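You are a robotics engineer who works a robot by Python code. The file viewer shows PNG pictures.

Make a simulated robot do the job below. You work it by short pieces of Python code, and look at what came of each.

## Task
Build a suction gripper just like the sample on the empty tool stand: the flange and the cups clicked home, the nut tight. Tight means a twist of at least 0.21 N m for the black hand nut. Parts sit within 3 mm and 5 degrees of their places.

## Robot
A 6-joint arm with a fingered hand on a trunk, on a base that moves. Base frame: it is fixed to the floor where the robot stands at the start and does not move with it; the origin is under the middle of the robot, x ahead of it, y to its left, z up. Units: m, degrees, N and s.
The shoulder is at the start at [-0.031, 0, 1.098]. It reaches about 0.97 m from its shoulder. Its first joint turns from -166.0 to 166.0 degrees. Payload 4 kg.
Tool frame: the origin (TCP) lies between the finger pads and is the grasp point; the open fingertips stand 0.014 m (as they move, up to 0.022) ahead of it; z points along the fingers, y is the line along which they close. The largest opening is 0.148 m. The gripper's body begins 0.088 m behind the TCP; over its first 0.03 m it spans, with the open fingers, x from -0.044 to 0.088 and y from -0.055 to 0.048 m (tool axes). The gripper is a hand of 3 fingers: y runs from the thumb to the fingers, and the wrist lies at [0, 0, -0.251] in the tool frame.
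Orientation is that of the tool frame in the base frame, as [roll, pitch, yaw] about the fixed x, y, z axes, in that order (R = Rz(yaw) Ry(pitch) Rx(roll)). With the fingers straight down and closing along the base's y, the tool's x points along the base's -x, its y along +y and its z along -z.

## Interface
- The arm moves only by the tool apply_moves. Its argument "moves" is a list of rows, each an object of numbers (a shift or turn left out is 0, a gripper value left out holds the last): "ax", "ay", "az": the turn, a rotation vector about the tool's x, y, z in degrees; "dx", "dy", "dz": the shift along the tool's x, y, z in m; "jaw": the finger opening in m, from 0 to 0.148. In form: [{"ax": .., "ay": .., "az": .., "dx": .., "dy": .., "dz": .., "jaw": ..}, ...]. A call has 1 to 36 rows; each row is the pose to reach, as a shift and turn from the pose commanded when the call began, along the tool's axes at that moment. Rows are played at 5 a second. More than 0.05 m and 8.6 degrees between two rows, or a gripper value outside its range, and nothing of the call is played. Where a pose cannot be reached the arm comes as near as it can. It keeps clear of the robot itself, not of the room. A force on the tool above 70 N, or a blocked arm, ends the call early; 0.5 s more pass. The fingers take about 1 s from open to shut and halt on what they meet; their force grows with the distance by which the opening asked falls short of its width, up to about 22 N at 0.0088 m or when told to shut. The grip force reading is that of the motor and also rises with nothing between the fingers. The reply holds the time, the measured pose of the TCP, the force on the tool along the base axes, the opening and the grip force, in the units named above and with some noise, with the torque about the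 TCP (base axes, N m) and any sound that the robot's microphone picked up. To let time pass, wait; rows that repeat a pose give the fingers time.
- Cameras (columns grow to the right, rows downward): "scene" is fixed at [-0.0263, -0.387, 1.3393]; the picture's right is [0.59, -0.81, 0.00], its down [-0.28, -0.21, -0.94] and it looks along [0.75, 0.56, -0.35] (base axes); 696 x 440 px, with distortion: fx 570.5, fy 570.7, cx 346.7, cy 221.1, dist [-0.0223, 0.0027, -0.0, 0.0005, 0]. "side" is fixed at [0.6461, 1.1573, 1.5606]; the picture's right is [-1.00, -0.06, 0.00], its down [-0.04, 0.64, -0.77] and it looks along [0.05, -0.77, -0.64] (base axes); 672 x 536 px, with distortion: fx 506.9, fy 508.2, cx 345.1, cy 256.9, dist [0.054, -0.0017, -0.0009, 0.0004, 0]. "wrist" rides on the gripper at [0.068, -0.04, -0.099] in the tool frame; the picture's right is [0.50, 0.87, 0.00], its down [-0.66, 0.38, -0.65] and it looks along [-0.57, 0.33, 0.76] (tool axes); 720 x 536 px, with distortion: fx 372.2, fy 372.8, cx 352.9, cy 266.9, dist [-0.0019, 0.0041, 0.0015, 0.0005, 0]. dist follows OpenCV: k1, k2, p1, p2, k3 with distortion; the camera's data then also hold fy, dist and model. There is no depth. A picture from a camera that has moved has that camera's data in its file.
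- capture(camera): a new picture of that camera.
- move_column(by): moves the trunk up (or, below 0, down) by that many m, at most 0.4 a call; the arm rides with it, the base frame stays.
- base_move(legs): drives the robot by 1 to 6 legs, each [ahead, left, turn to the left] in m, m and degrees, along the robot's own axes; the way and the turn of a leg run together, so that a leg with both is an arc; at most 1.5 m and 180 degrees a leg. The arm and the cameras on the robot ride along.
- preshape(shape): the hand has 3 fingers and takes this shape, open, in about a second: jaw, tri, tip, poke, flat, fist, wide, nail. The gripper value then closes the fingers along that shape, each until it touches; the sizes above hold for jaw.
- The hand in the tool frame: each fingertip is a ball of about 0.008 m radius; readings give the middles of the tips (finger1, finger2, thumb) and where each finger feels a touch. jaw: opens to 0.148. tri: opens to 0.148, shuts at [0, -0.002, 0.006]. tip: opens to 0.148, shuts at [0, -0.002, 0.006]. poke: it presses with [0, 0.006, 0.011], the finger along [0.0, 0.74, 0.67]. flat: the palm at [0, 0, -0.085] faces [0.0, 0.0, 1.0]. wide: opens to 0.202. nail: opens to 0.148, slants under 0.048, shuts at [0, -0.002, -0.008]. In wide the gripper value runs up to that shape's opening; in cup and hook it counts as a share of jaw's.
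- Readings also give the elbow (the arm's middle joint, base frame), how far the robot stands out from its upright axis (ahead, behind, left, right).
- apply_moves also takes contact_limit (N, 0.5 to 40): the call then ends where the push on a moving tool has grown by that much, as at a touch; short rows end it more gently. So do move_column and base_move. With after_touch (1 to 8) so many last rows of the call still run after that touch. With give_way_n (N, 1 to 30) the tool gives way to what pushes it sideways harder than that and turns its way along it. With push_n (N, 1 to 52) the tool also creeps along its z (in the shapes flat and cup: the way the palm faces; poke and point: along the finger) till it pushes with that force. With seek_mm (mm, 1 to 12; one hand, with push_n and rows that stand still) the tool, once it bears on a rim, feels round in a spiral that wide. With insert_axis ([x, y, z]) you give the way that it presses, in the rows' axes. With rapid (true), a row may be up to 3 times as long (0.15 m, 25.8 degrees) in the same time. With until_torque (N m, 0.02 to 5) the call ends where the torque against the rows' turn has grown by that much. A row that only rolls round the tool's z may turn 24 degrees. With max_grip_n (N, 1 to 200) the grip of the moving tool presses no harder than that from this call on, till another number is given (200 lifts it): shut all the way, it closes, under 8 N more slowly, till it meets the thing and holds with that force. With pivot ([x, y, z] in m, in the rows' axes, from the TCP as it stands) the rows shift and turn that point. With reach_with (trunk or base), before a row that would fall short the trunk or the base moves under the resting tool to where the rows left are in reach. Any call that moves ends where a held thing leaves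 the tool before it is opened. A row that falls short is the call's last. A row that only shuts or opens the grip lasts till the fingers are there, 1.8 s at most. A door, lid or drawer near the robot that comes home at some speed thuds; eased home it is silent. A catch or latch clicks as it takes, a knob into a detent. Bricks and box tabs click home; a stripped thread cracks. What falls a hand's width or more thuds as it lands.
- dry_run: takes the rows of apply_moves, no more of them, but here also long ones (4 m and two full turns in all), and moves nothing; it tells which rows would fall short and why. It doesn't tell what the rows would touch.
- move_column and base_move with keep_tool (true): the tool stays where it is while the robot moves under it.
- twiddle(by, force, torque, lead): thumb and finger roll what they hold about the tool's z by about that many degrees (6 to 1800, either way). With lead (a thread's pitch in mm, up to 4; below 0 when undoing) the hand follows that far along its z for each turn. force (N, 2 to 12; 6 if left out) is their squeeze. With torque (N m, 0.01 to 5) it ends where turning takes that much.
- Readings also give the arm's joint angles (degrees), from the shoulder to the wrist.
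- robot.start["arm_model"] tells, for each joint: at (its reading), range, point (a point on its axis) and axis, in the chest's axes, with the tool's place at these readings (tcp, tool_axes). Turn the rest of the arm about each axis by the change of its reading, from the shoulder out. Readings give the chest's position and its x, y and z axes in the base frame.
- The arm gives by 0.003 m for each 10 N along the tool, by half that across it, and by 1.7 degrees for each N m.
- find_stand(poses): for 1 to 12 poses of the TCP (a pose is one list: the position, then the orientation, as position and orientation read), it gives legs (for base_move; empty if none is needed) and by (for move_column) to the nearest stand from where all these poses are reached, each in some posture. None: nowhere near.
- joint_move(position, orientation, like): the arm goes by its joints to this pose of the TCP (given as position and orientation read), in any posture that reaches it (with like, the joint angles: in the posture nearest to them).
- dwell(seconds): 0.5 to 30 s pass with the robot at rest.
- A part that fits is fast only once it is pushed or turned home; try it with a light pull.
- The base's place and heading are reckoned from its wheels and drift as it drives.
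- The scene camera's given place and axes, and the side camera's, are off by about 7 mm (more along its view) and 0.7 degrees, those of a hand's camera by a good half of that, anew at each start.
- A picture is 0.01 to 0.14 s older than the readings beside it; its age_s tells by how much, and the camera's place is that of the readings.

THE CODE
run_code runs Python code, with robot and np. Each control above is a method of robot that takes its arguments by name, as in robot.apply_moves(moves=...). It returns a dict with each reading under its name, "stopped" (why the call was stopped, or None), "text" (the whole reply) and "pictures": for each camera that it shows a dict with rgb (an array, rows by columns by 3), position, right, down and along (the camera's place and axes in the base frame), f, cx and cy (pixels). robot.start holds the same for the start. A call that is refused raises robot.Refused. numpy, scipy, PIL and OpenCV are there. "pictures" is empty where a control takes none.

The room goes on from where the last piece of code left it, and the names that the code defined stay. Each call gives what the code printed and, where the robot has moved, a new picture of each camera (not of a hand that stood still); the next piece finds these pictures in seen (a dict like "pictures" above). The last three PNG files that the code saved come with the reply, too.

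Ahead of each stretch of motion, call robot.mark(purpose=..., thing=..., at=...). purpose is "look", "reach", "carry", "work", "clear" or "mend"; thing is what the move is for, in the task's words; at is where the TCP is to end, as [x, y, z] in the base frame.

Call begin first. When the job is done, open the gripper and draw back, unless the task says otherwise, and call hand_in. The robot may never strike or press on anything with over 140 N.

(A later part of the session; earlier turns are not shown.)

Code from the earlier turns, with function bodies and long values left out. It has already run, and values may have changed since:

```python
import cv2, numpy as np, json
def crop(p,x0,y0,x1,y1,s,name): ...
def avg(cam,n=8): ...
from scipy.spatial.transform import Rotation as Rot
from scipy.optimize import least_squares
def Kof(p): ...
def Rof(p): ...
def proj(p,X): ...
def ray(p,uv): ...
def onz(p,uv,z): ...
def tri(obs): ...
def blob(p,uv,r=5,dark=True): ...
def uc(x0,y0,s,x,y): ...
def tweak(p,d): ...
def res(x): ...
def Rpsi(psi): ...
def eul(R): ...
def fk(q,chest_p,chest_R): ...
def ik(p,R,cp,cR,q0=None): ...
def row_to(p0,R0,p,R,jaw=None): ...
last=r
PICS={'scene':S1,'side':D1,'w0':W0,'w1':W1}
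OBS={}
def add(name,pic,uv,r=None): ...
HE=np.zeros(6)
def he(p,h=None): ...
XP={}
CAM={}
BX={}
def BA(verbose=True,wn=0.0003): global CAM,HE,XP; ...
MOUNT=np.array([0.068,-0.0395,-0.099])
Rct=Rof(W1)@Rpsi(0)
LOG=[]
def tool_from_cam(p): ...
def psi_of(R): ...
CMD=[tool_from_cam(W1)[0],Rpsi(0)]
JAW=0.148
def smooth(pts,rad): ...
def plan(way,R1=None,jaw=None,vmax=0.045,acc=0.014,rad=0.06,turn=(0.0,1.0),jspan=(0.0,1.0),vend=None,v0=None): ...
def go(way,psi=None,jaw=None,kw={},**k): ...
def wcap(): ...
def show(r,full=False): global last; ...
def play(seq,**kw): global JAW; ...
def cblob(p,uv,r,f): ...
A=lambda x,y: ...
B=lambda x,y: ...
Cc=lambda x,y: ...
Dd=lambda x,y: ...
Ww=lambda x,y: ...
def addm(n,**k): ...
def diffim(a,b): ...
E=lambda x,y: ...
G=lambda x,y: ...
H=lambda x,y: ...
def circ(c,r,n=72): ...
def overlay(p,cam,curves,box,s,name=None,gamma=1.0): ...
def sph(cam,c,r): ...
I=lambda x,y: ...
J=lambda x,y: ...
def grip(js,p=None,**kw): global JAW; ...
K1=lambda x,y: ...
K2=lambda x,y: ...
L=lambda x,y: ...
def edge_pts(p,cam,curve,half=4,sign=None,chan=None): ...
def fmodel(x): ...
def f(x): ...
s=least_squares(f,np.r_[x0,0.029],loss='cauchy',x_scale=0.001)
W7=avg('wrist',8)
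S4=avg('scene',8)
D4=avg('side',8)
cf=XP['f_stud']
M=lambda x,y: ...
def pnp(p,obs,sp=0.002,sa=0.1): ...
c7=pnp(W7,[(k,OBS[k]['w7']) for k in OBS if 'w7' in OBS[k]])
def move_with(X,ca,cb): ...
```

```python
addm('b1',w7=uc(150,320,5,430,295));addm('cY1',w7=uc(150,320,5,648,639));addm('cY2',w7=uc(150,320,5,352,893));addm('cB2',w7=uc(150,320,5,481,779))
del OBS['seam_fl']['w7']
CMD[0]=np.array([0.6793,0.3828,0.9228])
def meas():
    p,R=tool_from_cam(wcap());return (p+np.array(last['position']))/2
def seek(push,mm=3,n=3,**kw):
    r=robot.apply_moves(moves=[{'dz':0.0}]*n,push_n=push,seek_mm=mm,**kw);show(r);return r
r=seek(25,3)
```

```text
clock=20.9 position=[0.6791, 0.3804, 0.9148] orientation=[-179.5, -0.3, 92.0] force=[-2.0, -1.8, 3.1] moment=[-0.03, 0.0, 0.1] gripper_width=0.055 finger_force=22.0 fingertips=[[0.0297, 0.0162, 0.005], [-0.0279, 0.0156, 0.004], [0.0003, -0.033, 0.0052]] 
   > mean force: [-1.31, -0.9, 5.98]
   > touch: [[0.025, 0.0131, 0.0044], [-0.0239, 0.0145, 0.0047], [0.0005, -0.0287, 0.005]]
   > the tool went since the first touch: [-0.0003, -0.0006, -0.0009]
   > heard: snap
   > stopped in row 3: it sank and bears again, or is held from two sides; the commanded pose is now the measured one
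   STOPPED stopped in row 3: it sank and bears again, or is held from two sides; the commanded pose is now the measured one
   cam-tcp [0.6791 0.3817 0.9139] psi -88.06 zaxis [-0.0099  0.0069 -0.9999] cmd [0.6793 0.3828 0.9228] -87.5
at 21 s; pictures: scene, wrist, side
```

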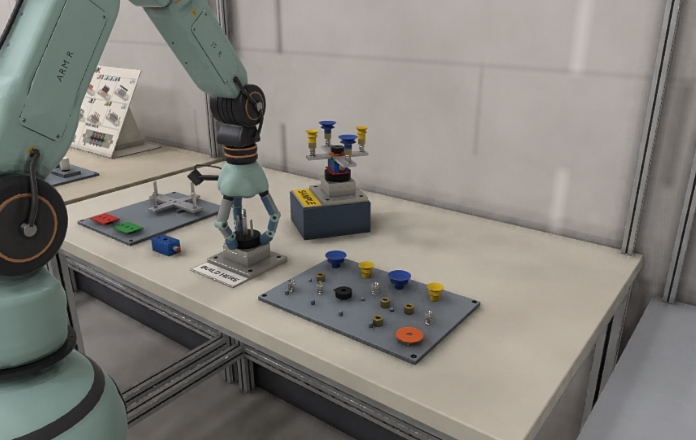

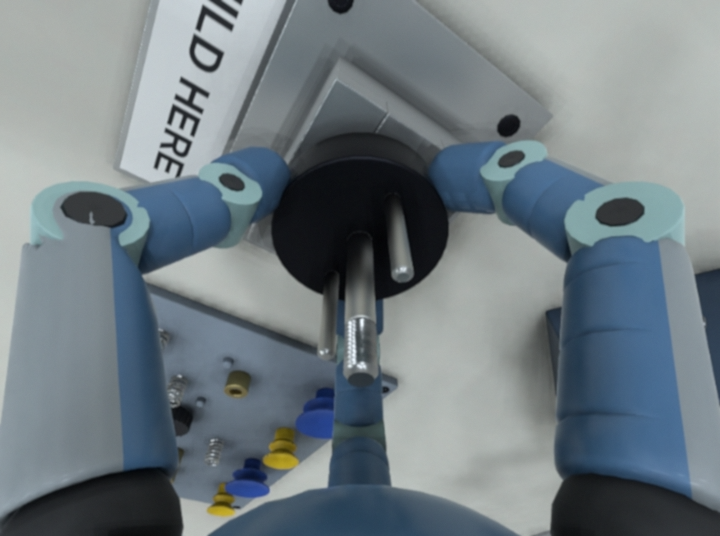

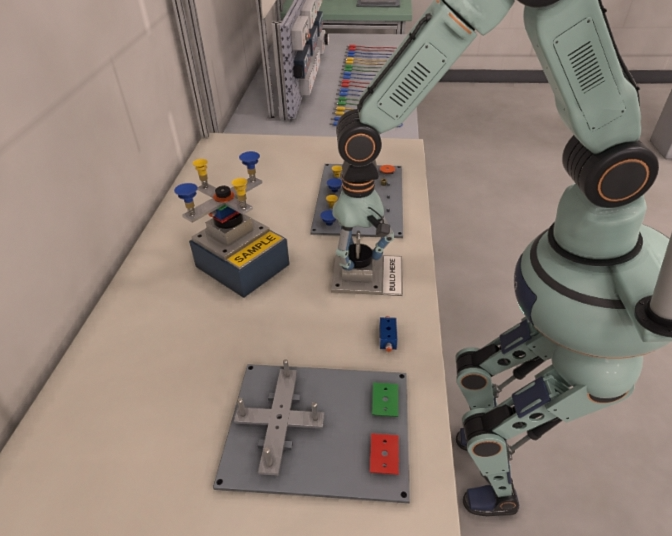

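```python
def measR():
    R1=tool_from_cam(wcap())[1];R2=Rot.from_euler('xyz',last['orientation'],degrees=True).as_matrix()
    return Rot.from_matrix([R1,R2]).mean().as_matrix()
def anchor(g=1.0,gr=None):
    gr=g if gr is None else gr
    CMD[0]=CMD[0]+g*(meas()-CMD[0]);rv=Rot.from_matrix(CMD[1].T@measR()).as_rotvec();CMD[1]=CMD[1]@Rot.from_rotvec(rv*gr).as_matrix()
def play(seq,**kw):
    global JAW
    p0,R0=CMD;rows=[];lj=JAW
    jl=[j for _,_,j in seq if j is not None]
    for p,R,j in seq:
        if j is not None and j!=jl[-1] and (abs(j-lj)<0.0035 or abs(j-jl[-1])<0.0035): j=None
        if j is not None: lj=j
        rows.append(row_to(p0,R0,p,R,j))
    r=robot.apply_moves(moves=rows,**kw);JAW=lj
    globals()['last']=r
    CMD[0]=np.array(seq[-1][0],float);CMD[1]=seq[-1][1]
    if r['stopped'] and "row's line" in r['stopped']:
        P=np.array([p0]+[q[0] for q in seq]);m=meas();best=None
        for a,b in zip(P[:-1],P[1:]):
            d=b-a;t=np.clip((m-a)@d/max(d@d,1e-12),0,1);q=a+t*d
            if best is None or np.linalg.norm(q-m)<np.linalg.norm(best-m):best=q
        CMD[0]=best
    elif r['stopped'] or 'give_way_n' in kw: anchor()
    elif 'push_n' in kw: CMD[0][2]=meas()[2]
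    show(r);return r
anchor()
p=CMD[0].copy()
r=play([(p+[0,0,z],CMD[1],None) for z in(0.0012,0.0022,0.003,0.003,0.003)])
```

```text
clock=22.0 position=[0.6792, 0.3803, 0.9151] orientation=[-179.4, -0.3, 91.9] force=[-1.3, -1.0, -1.9] moment=[0.0, -0.02, 0.06] gripper_width=0.0552 finger_force=21.9 fingertips=[[0.0297, 0.0162, 0.005], [-0.0278, 0.0154, 0.0046], [0.0003, -0.033, 0.0052]] 
   > mean force: [-2.29, -1.43, -1.97]
   > touch: [[0.0248, 0.0144, 0.0052], [-0.0243, 0.014, 0.0047], [0.0011, -0.0289, 0.0052]]
   cam-tcp [0.6792 0.3816 0.9142] psi -88.06 zaxis [-0.0106  0.0067 -0.9999] cmd [0.6791 0.381  0.9174] -88.03
at 22 s; pictures: scene, wrist, side
```

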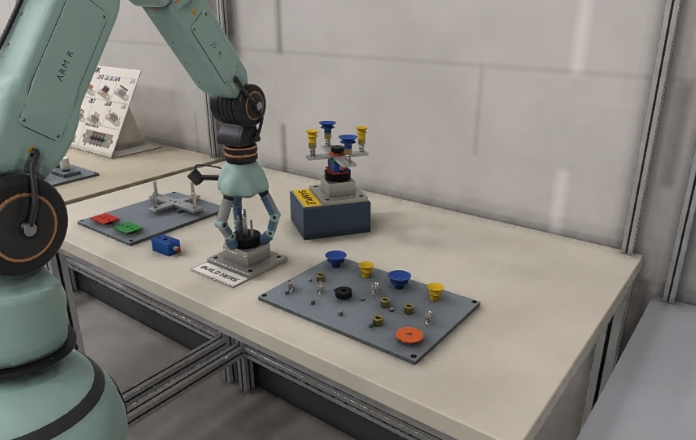

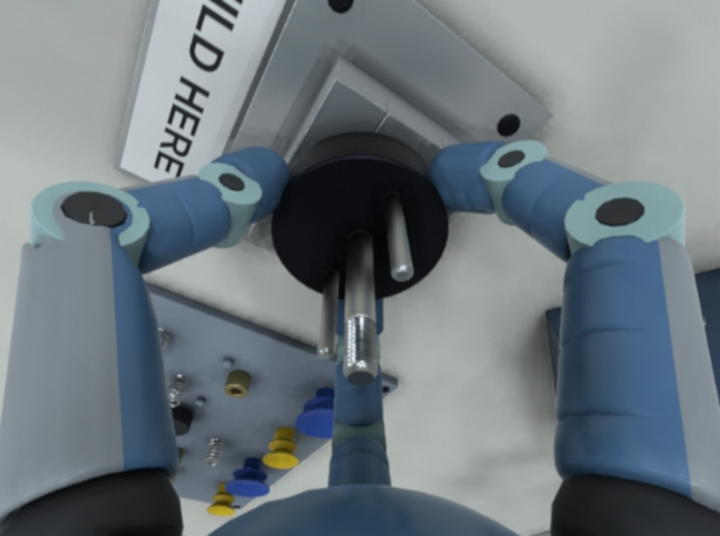

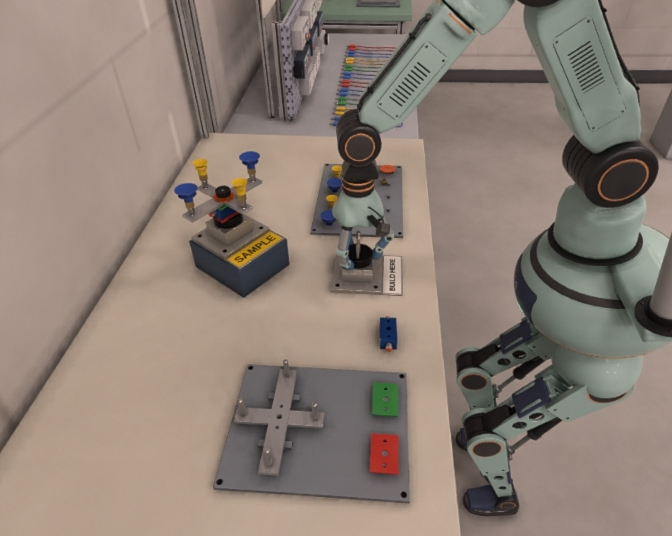

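```python
p=CMD[0].copy()
r=play([(p+[0,0,z],CMD[1],None) for z in(0.001,0.0018,0.0018,0.0018)])
```

```text
clock=22.9 position=[0.68, 0.3806, 0.9149] orientation=[-179.4, -0.3, 92.0] force=[-2.5, -1.1, -8.5] moment=[-0.01, -0.06, 0.09] gripper_width=0.0549 finger_force=21.9 fingertips=[[0.0297, 0.0162, 0.005], [-0.0278, 0.0154, 0.0046], [0.0003, -0.033, 0.0052]] 
   > mean force: [-2.42, -1.99, -7.71]
   > touch: [[0.0252, 0.0139, 0.0051], [-0.0243, 0.0142, 0.005], [0.0004, -0.0288, 0.0047]]
   cam-tcp [0.68   0.3817 0.9141] psi -88.06 zaxis [-0.0096  0.0073 -0.9999] cmd [0.6791 0.381  0.9192] -88.03
at 23 s; pictures: scene, wrist, side
```

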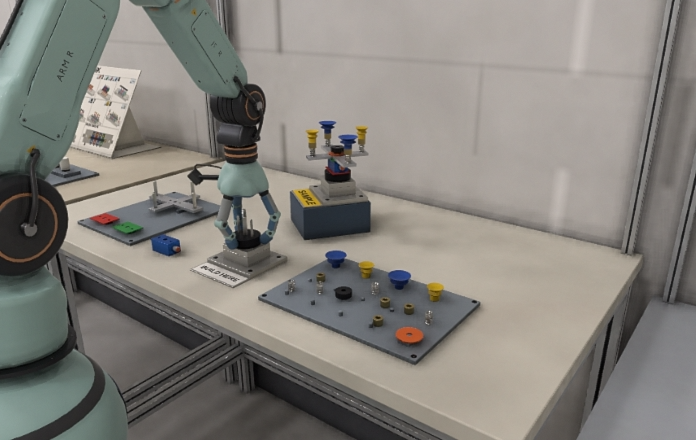

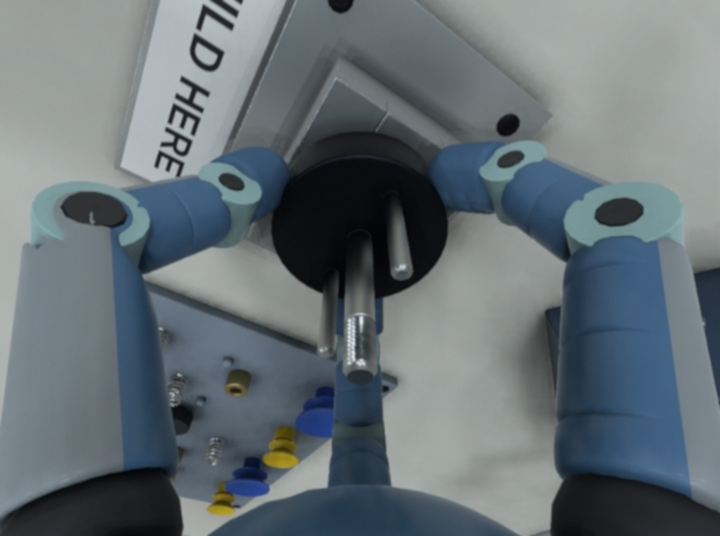

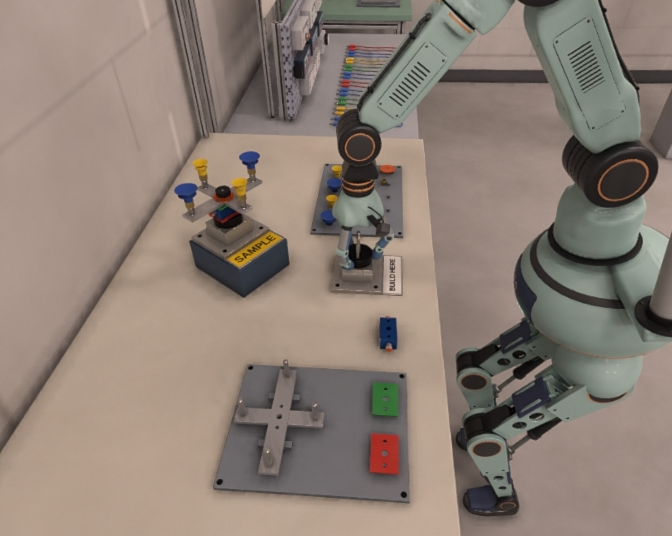

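```python
BA(False,wn=0.0007)
for k in('red','green','blue','cross','tL_nl','tL_nr'):print(k,XP[k])
N=lambda x,y:uc(200,300,5,x,y)
for k,cs in[('red',[(855,668),(993,676),(993,868),(848,858)]),('green',[(866,414),(991,419),(991,578),(860,571)])]:
    print(k,np.array([onz(CAM['side'],N(*c),XP[k][2])-XP[k] for c in cs]))
print('blue',np.array([onz(CAM['w1'],uc(460,15,9,*c),XP['blue'][2])-XP['blue'] for c in[(420,157),(860,474),(610,780),(186,494)]]))
CMD[0]=np.array([0.6792,0.3812,0.9168])
robot.mark(purpose='clear',thing='flange',at=[0.679,0.382,1.0])
r=grip([0.08])
robot.mark(purpose='reach',thing='red plate',at=[0.632,0.786,0.881])
x,y=XP['red'][:2]
r=go([[0.679,0.382,1.03],[x+0.009,y,1.0],[x+0.009,y,0.925]],psi=-90.5,rad=0.05)
W8=avg('wrist',8);PICS['w8']=W8;crop(W8,120,0,600,400,3,'a.png')
```

```text
cost 43.7 HE mm [-2.1301  4.2408  1.5794] deg [-0.1508 -0.2167 -0.0692] sd [0.8188 2.4487 2.7191] [0.0778 0.1088 0.1028]
f_stud [ 0.7076 -0.1024  0.9385] [1.  1.  3.6] {'scene': array([ 0.2, -1.1])}
seam_nl [0.6674 0.4165 0.8984] [0.8 0.8 3.7] {'w1': array([ 0.6, -0.8])}
red [0.6212 0.7838 0.8767]
green [0.6208 0.6933 0.8764]
blue [0.6162 0.5533 0.8848]
cross [0.7811 0.7376 0.8811]
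tL_nl [0.5948 0.8361 0.8674]
tL_nr [0.5933 0.6418 0.8675]
red [[ 0.0204 -0.0292  0.    ]
 [-0.0202 -0.0293  0.    ]
 [-0.0193  0.0285  0.    ]
 [ 0.0208  0.0284  0.    ]]
green [[ 0.0197 -0.0287  0.    ]
 [-0.0206 -0.0294  0.    ]
 [-0.0198  0.0285  0.    ]
 [ 0.0202  0.0288  0.    ]]
blue [[-0.0138 -0.0263  0.    ]
 [-0.0157  0.0253  0.    ]
 [ 0.014   0.026   0.    ]
 [ 0.0155 -0.0254  0.    ]]
clock=25.1 position=[0.6799, 0.3805, 0.9146] orientation=[-179.4, -0.3, 91.8] force=[1.0, -0.5, -0.2] moment=[-0.01, 0.03, 0.01] gripper_width=0.0806 finger_force=0.1 fingertips=[[0.041, 0.0237, 0.0045], [-0.0418, 0.0245, 0.0066], [-0.0003, -0.0477, 0.0061]] 
   > mean force: [-0.46, -0.01, -0.18]
   cam-tcp [0.6799 0.3816 0.9139] psi -88.2 zaxis [-0.0092  0.0079 -0.9999] cmd [0.6792 0.3812 0.9168] -88.03
clock=28.6 position=[0.6316, 0.7855, 0.9262] orientation=[-179.9, 0.3, 89.7] force=[0.0, 0.2, -0.2] moment=[0.02, 0.03, 0.03] gripper_width=0.0799 finger_force=0.1 fingertips=[[0.041, 0.0237, 0.0045], [-0.0418, 0.0245, 0.0066], [-0.0003, -0.0477, 0.0061]] 
   cam-tcp [0.6322 0.7858 0.9266] psi -90.4 zaxis [-0.0024 -0.0036 -1.    ] cmd [0.6302 0.7838 0.925 ] -90.5
at 29 s; pictures: scene, wrist, side, a.png
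```

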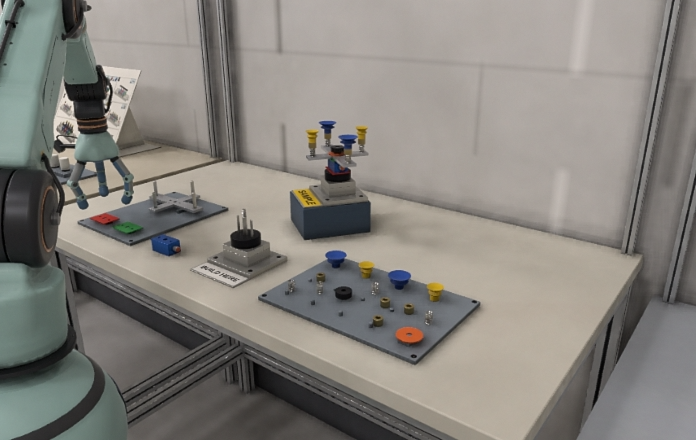

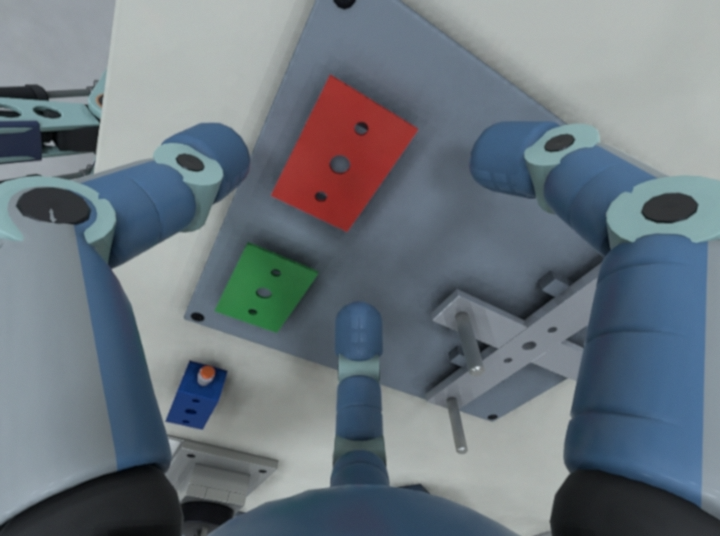

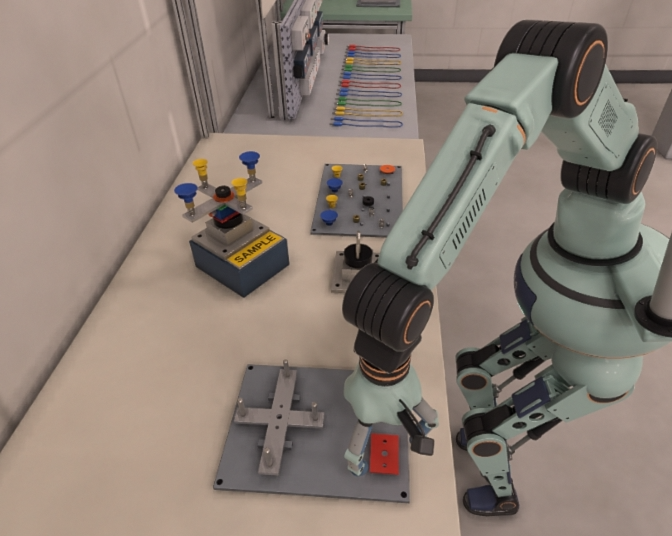

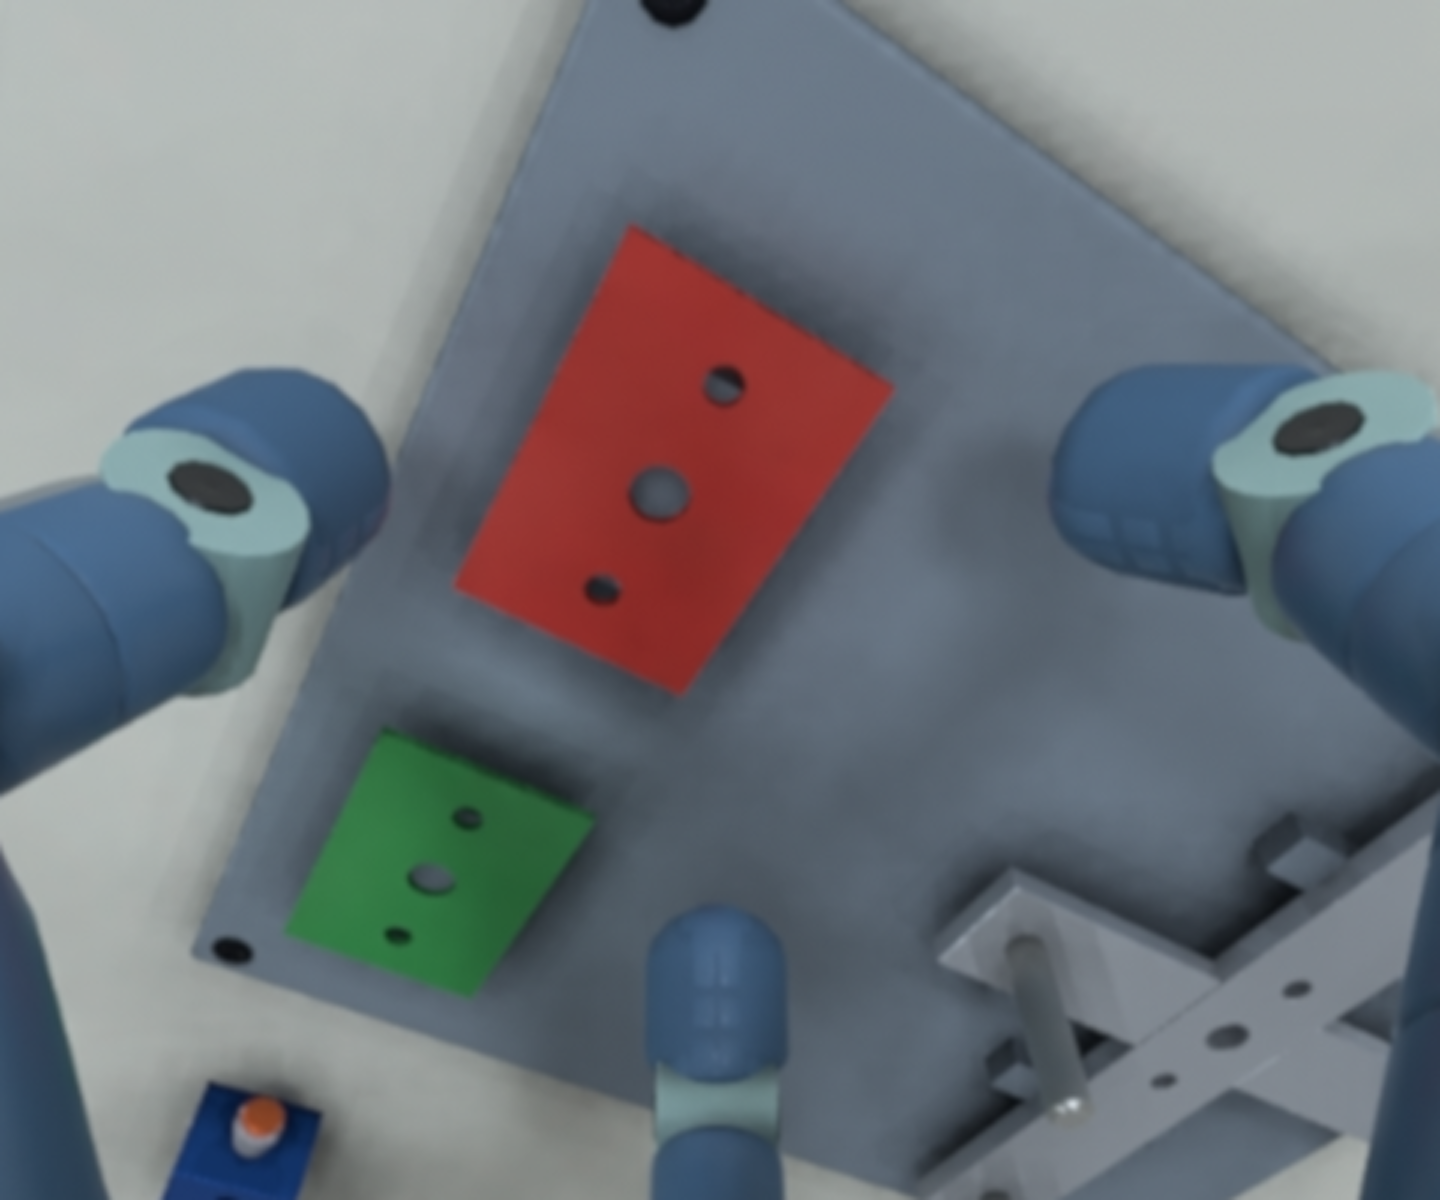

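```python
addm('red',w8=L(659,492));addm('green',w8=L(431,877));add('tL_nr','w8',L(231,950),9);add('tL_fr','w8',(492.5,417.5),6)
add('cross','w8',L(1227,1036),9);add('cr_h2','w8',L(1297,989),6);add('cr_h1','w8',L(1163,1080),6)
add('st_fl','w8',(262,467),4);add('st_nl','w8',(191,455),4)
addm('blue',w8=(190.5,412));addm('bl_h2',w8=(195,400.5))
del OBS['blue']['w8'],OBS['bl_h2']['w8']
BA(False,wn=0.0007)
for k in('red','green','blue','cross','tL_nl','tL_nr','st_nl'):print(k,XP[k])
for c in PICS: print(c,BX[c][:3]*1e3,np.degrees(BX[c][3:]))
cs=np.array([onz(CAM['w8'],L(*c),XP['red'][2]) for c in[(631,226),(894,388),(683,697),(454,585)]]);print(cs,cs.mean(0))
d=cs[0]+cs[1]-cs[2]-cs[3];print(np.degrees(np.arctan2(d[1],d[0])))
cs=np.array([onz(CAM['w8'],L(*c),XP['green'][2]) for c in[(383,735),(598,822),(471,997),(284,931)]]);print(cs,cs.mean(0))
S5=avg('scene',8);D5=avg('side',8)
crop(S5,70,170,160,250,12,'a.png');crop(S5,210,195,290,285,11,'b.png');crop(W8,260,60,430,240,6,'c.png')
```

```text
cost 46.4 HE mm [-2.4126  4.5201  1.6686] deg [-0.1389 -0.2729 -0.0036] sd [0.7048 2.4599 2.7468] [0.0644 0.0773 0.0694]
f_stud [ 0.7071 -0.1026  0.9388] [0.8 0.8 3.7] {'scene': array([ 0.2, -1.1])}
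seam_nl [0.6676 0.4162 0.8987] [0.6 0.6 3.7] {'w1': array([ 0.6, -0.9])}
red [0.6223 0.7835 0.877 ]
green [0.6217 0.6932 0.8765]
blue [0.6168 0.5531 0.8851]
cross [0.7821 0.7373 0.8814]
tL_nl [0.5959 0.8359 0.8677]
tL_nr [0.5941 0.6417 0.8678]
st_nl [0.6414 0.4307 0.8697]
scene [17.0364 10.1619 -4.1073] [-0.3595  0.7841  0.4323]
side [3.0688 9.8684 0.1883] [ 0.033  -0.3635  0.251 ]
w0 [2.0597 4.1575 0.2145] [-0.0007 -0.0182  0.1264]
w1 [-0.4061 -0.0934  0.0807] [ 0.0015  0.0126 -0.0455]
w2 [ 0.6279 -0.4916  0.6693] [-0.0018 -0.0221 -0.0036]
w3 [-0.9871  0.5919 -0.0415] [ 0.0083  0.0107 -0.0052]
w4 [ 0.12   -0.2112 -0.4562] [-0.0042  0.0012  0.0125]
w6 [-0.0226 -0.4339 -0.3522] [ 0.01    0.0077 -0.0159]
w7 [0.9002 0.9065 0.4848] [-0.007  -0.0198  0.0257]
w8 [-0.3431 -0.0995 -1.0602] [0.0104 0.0213 0.0189]
[[0.6029 0.8125 0.877 ]
 [0.6426 0.8122 0.877 ]
 [0.6427 0.7538 0.877 ]
 [0.6024 0.7548 0.877 ]] [0.6227 0.7833 0.877 ]
89.75980927493077
[[0.6025 0.7213 0.8765]
 [0.6429 0.7216 0.8765]
 [0.6415 0.6637 0.8765]
 [0.6016 0.6643 0.8765]] [0.6221 0.6928 0.8765]
at 29 s; pictures: a.png, b.png, c.png
```

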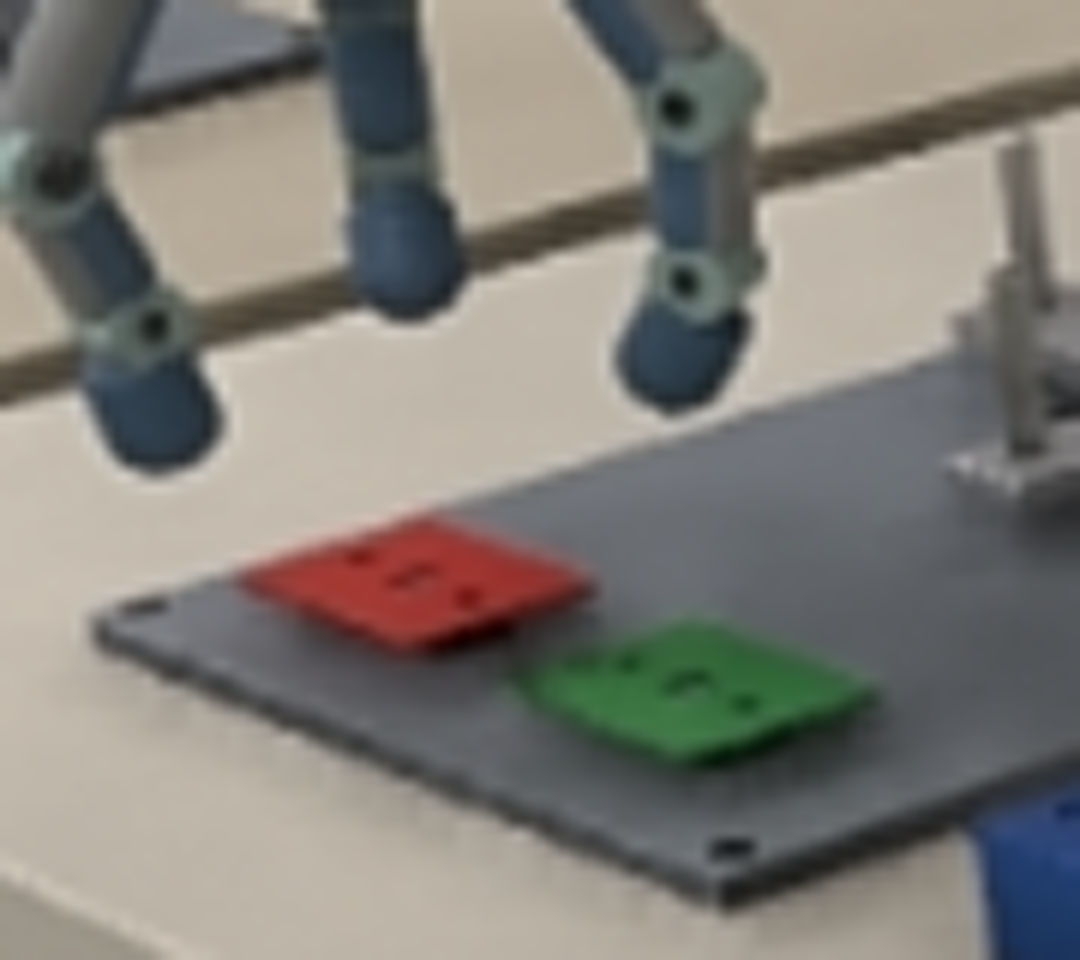

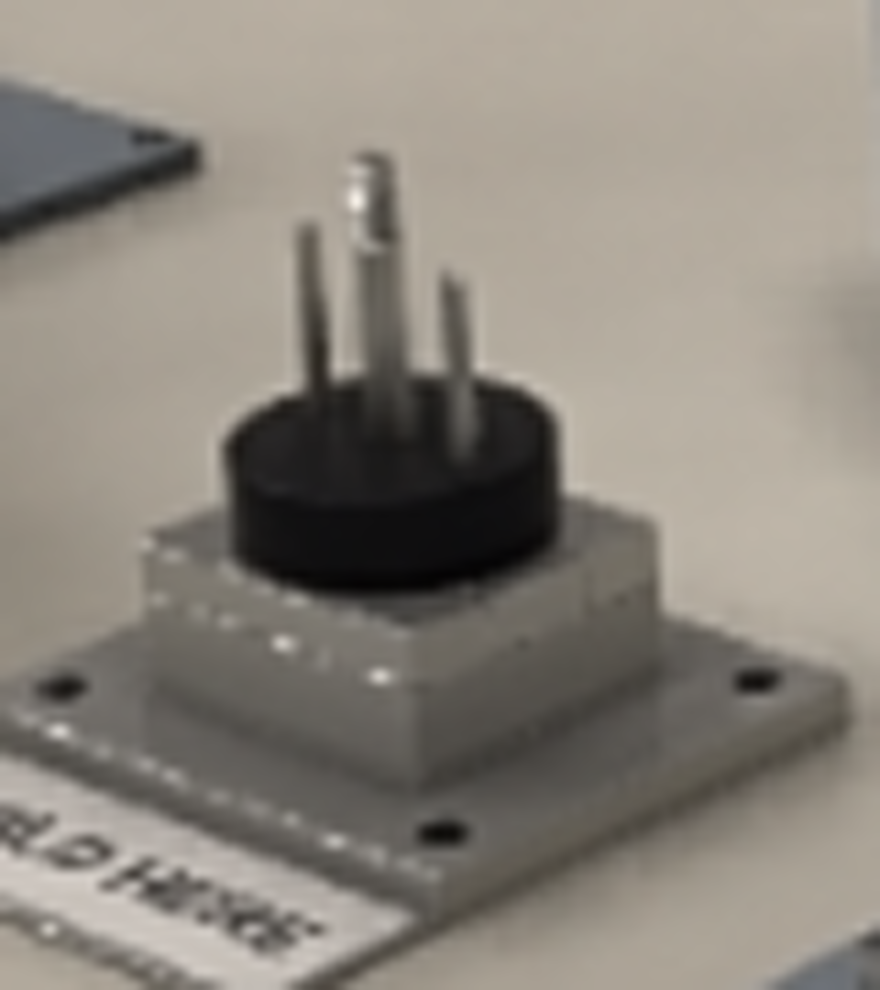

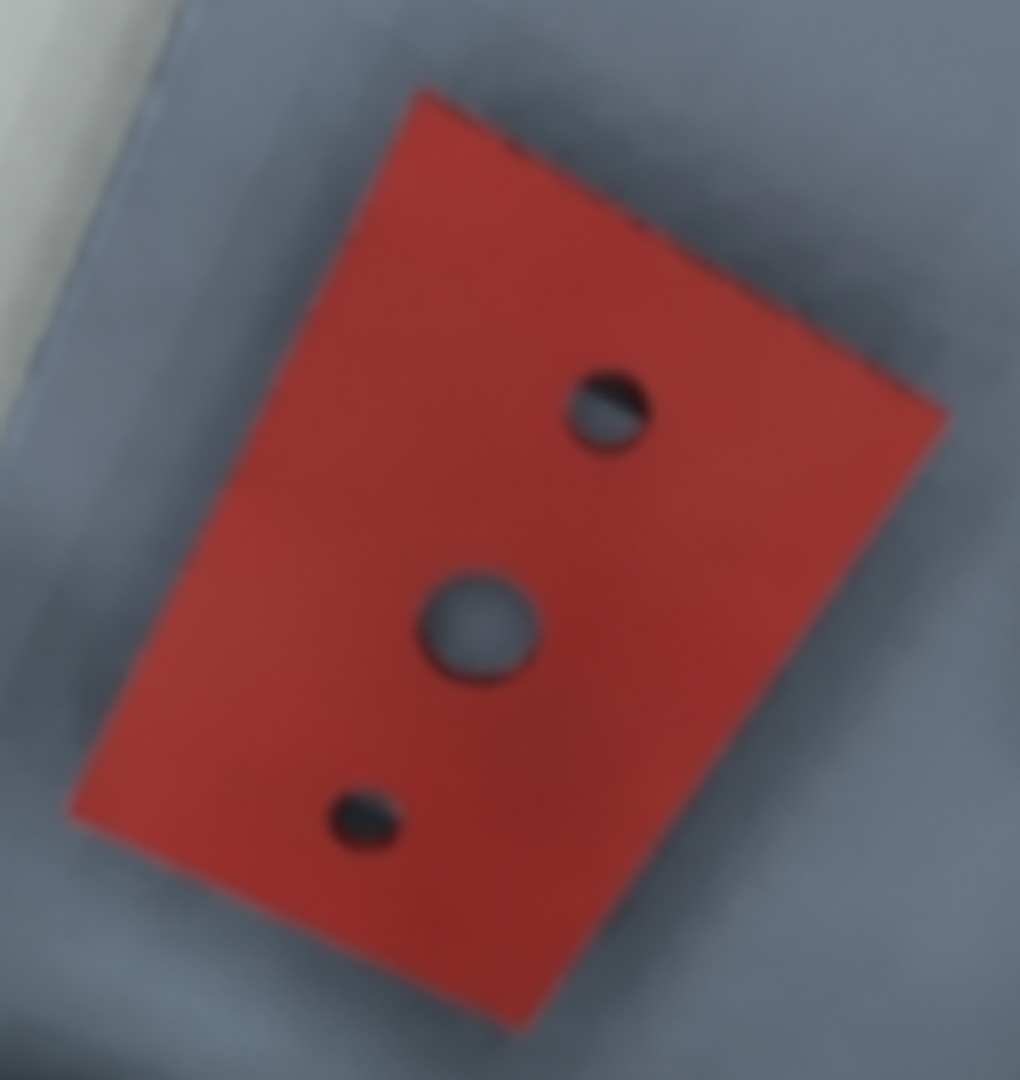

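```python
def true_tcp(cam):
    # tool pose from an adjusted wrist camera
    R=Rot.from_rotvec(HE[3:]).as_matrix()@Rof(cam);p=cam['position']-R.T@HE[:3];Rt=R.T@Rct
    return p-Rt@MOUNT,Rt
print(true_tcp(CAM['w8']))
CMD[0]=true_tcp(CAM['w8'])[0]
def line(p1,zs,R=None,jaw=None,k=0.5):
    p0,R0=CMD;R=R0 if R is None else R;rv=Rot.from_matrix(R0.T@R).as_rotvec();out=[]
    for z in zs:
        t=min(1,abs(z-p0[2])/max(abs(zs[-1]-p0[2])*k,1e-9))
        out.append((np.r_[p0[:2]+(np.array(p1[:2])-p0[:2])*t,z],R0@Rot.from_rotvec(rv*t).as_matrix(),jaw))
    return out
zs=list(np.arange(0.920,0.8899,-0.005))+list(np.arange(0.8875,0.8755,-0.0015))
r=play(line([0.6316,0.7834],zs,Rpsi(-90.3)),contact_limit=3)
W9=avg('wrist',6);S6=avg('scene',6);crop(S6,70,170,160,250,12,'a.png');crop(W9,150,60,570,380,3,'b.png')
```

```text
(array([0.6318, 0.7857, 0.9255]), array([[ 0.0067,  1.    , -0.0028],
       [ 1.    , -0.0067, -0.0034],
       [-0.0034, -0.0027, -1.    ]]))
clock=31.8 position=[0.6321, 0.7813, 0.8819] orientation=[180.0, 0.2, 89.7] force=[0.1, 0.9, 1.7] moment=[0.07, -0.03, -0.01] gripper_width=0.0799 finger_force=0.0 fingertips=[[0.0423, 0.024, 0.0058], [-0.0418, 0.0245, 0.0066], [-0.0003, -0.0477, 0.0061]] 
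   > touch: [[0.0419, 0.0256, 0.0154], -, -]
   > stopped in row 14: the force on the tool changed by as much as was asked; the commanded pose now lies on the row's line, as far along as the tool got
   STOPPED stopped in row 14: the force on the tool changed by as much as was asked; the commanded pose now lies on the row's line, as far along as the tool got
   cam-tcp [0.6316 0.7819 0.8833] psi -90.35 zaxis [-0.0006 -0.0021 -1.    ] cmd [0.6316 0.7834 0.8826] -90.3
at 32 s; pictures: scene, wrist, side, a.png, b.png
```

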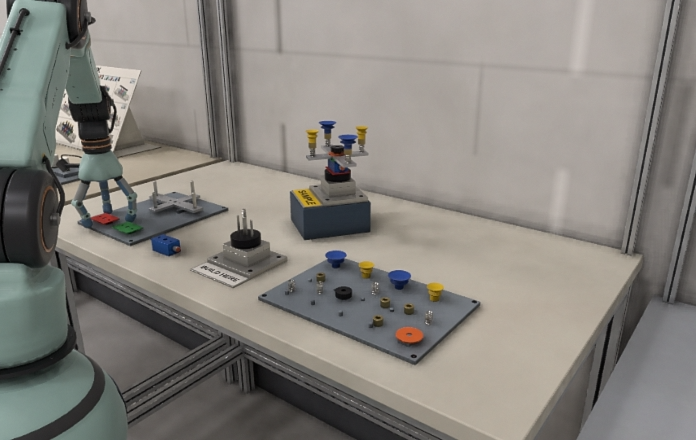

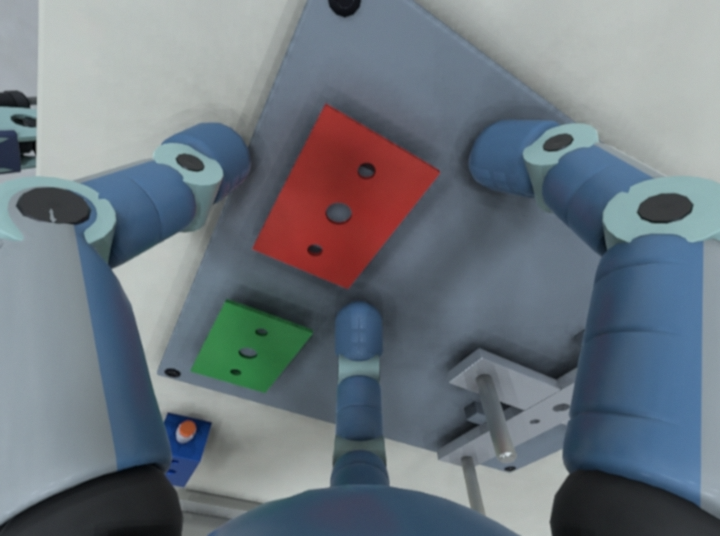

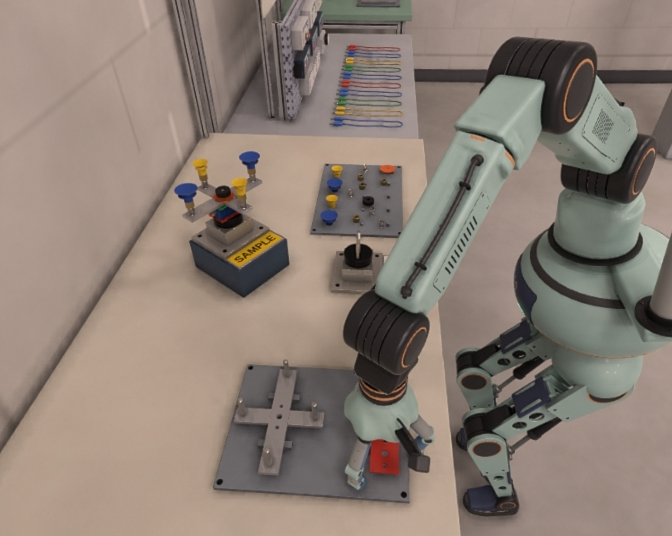

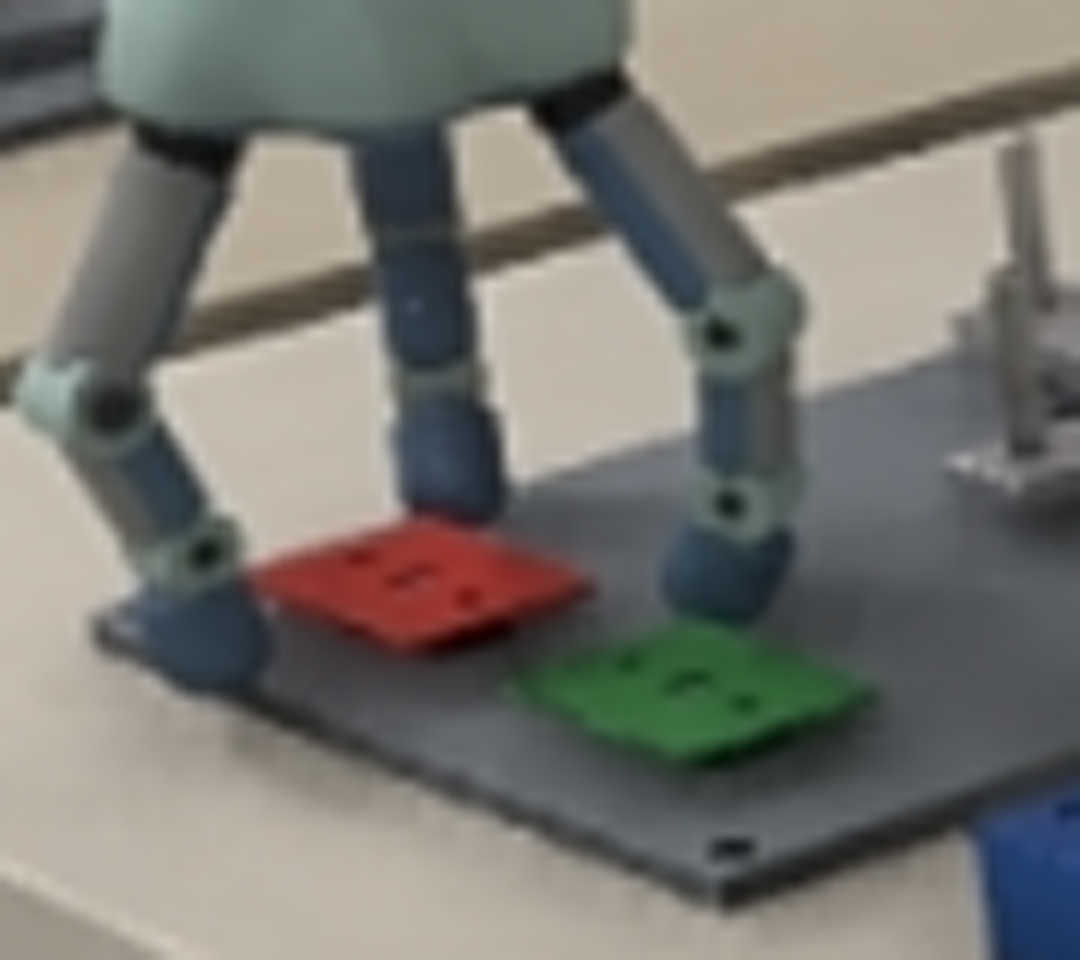

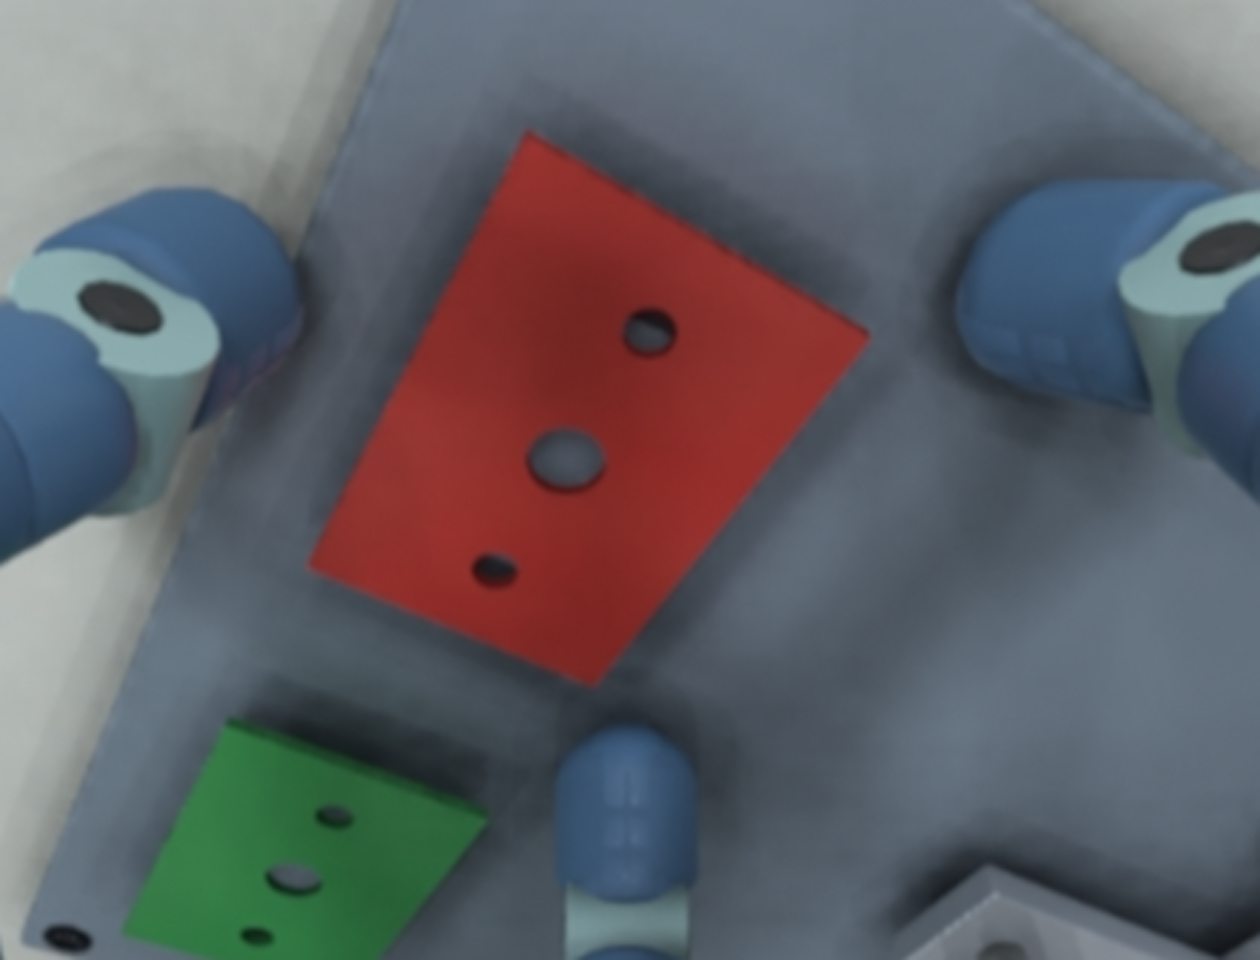

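```python
O=lambda x,y:uc(150,60,3,x,y)
PICS['w9']=W9
addm('red',w9=O(566,460));addm('green',w9=O(294,879));add('tL_nr','w9',O(68,938),10)
c9=pnp(W9,[(k,OBS[k]['w9']) for k in OBS if 'w9' in OBS[k]]);t9=true_tcp(c9)[0];print(t9)
CMD[0]=np.r_[t9[:2],CMD[0][2]]
robot.mark(purpose='reach',thing='red plate',at=[0.6316,0.7834,0.883])
r=grip([0.072,0.0],p=[0.6316,0.7834,CMD[0][2]+0.0006],max_grip_n=10)
W10=avg('wrist',6);crop(W10,150,60,570,380,3,'b.png')
```

```text
pnp mm [ 0.5175  0.7311 -0.8574] deg [-0.0127  0.0123  0.0058] res [-0.1  0.4  0.  -0.5  0.   0. ]
[0.6321 0.7826 0.8825]
clock=33.2 position=[0.6317, 0.7821, 0.8849] orientation=[180.0, 0.2, 89.7] force=[-0.8, 0.1, 3.6] moment=[-0.06, 0.02, -0.02] gripper_width=0.0507 finger_force=10.5 fingertips=[[0.0198, 0.0153, 0.0022], [-0.0202, 0.0152, 0.0028], [0.0005, -0.0352, 0.0051]] 
   > touch: [[0.0196, 0.0106, 0.0085], [-0.0201, 0.0099, 0.0082], [0.0004, -0.03, 0.0056]]
   cam-tcp [0.6308 0.782  0.8832] psi -90.4 zaxis [ 0.0005 -0.0017 -1.    ] cmd [0.6316 0.7834 0.8832] -90.3
at 33 s; pictures: scene, wrist, side, b.png
```

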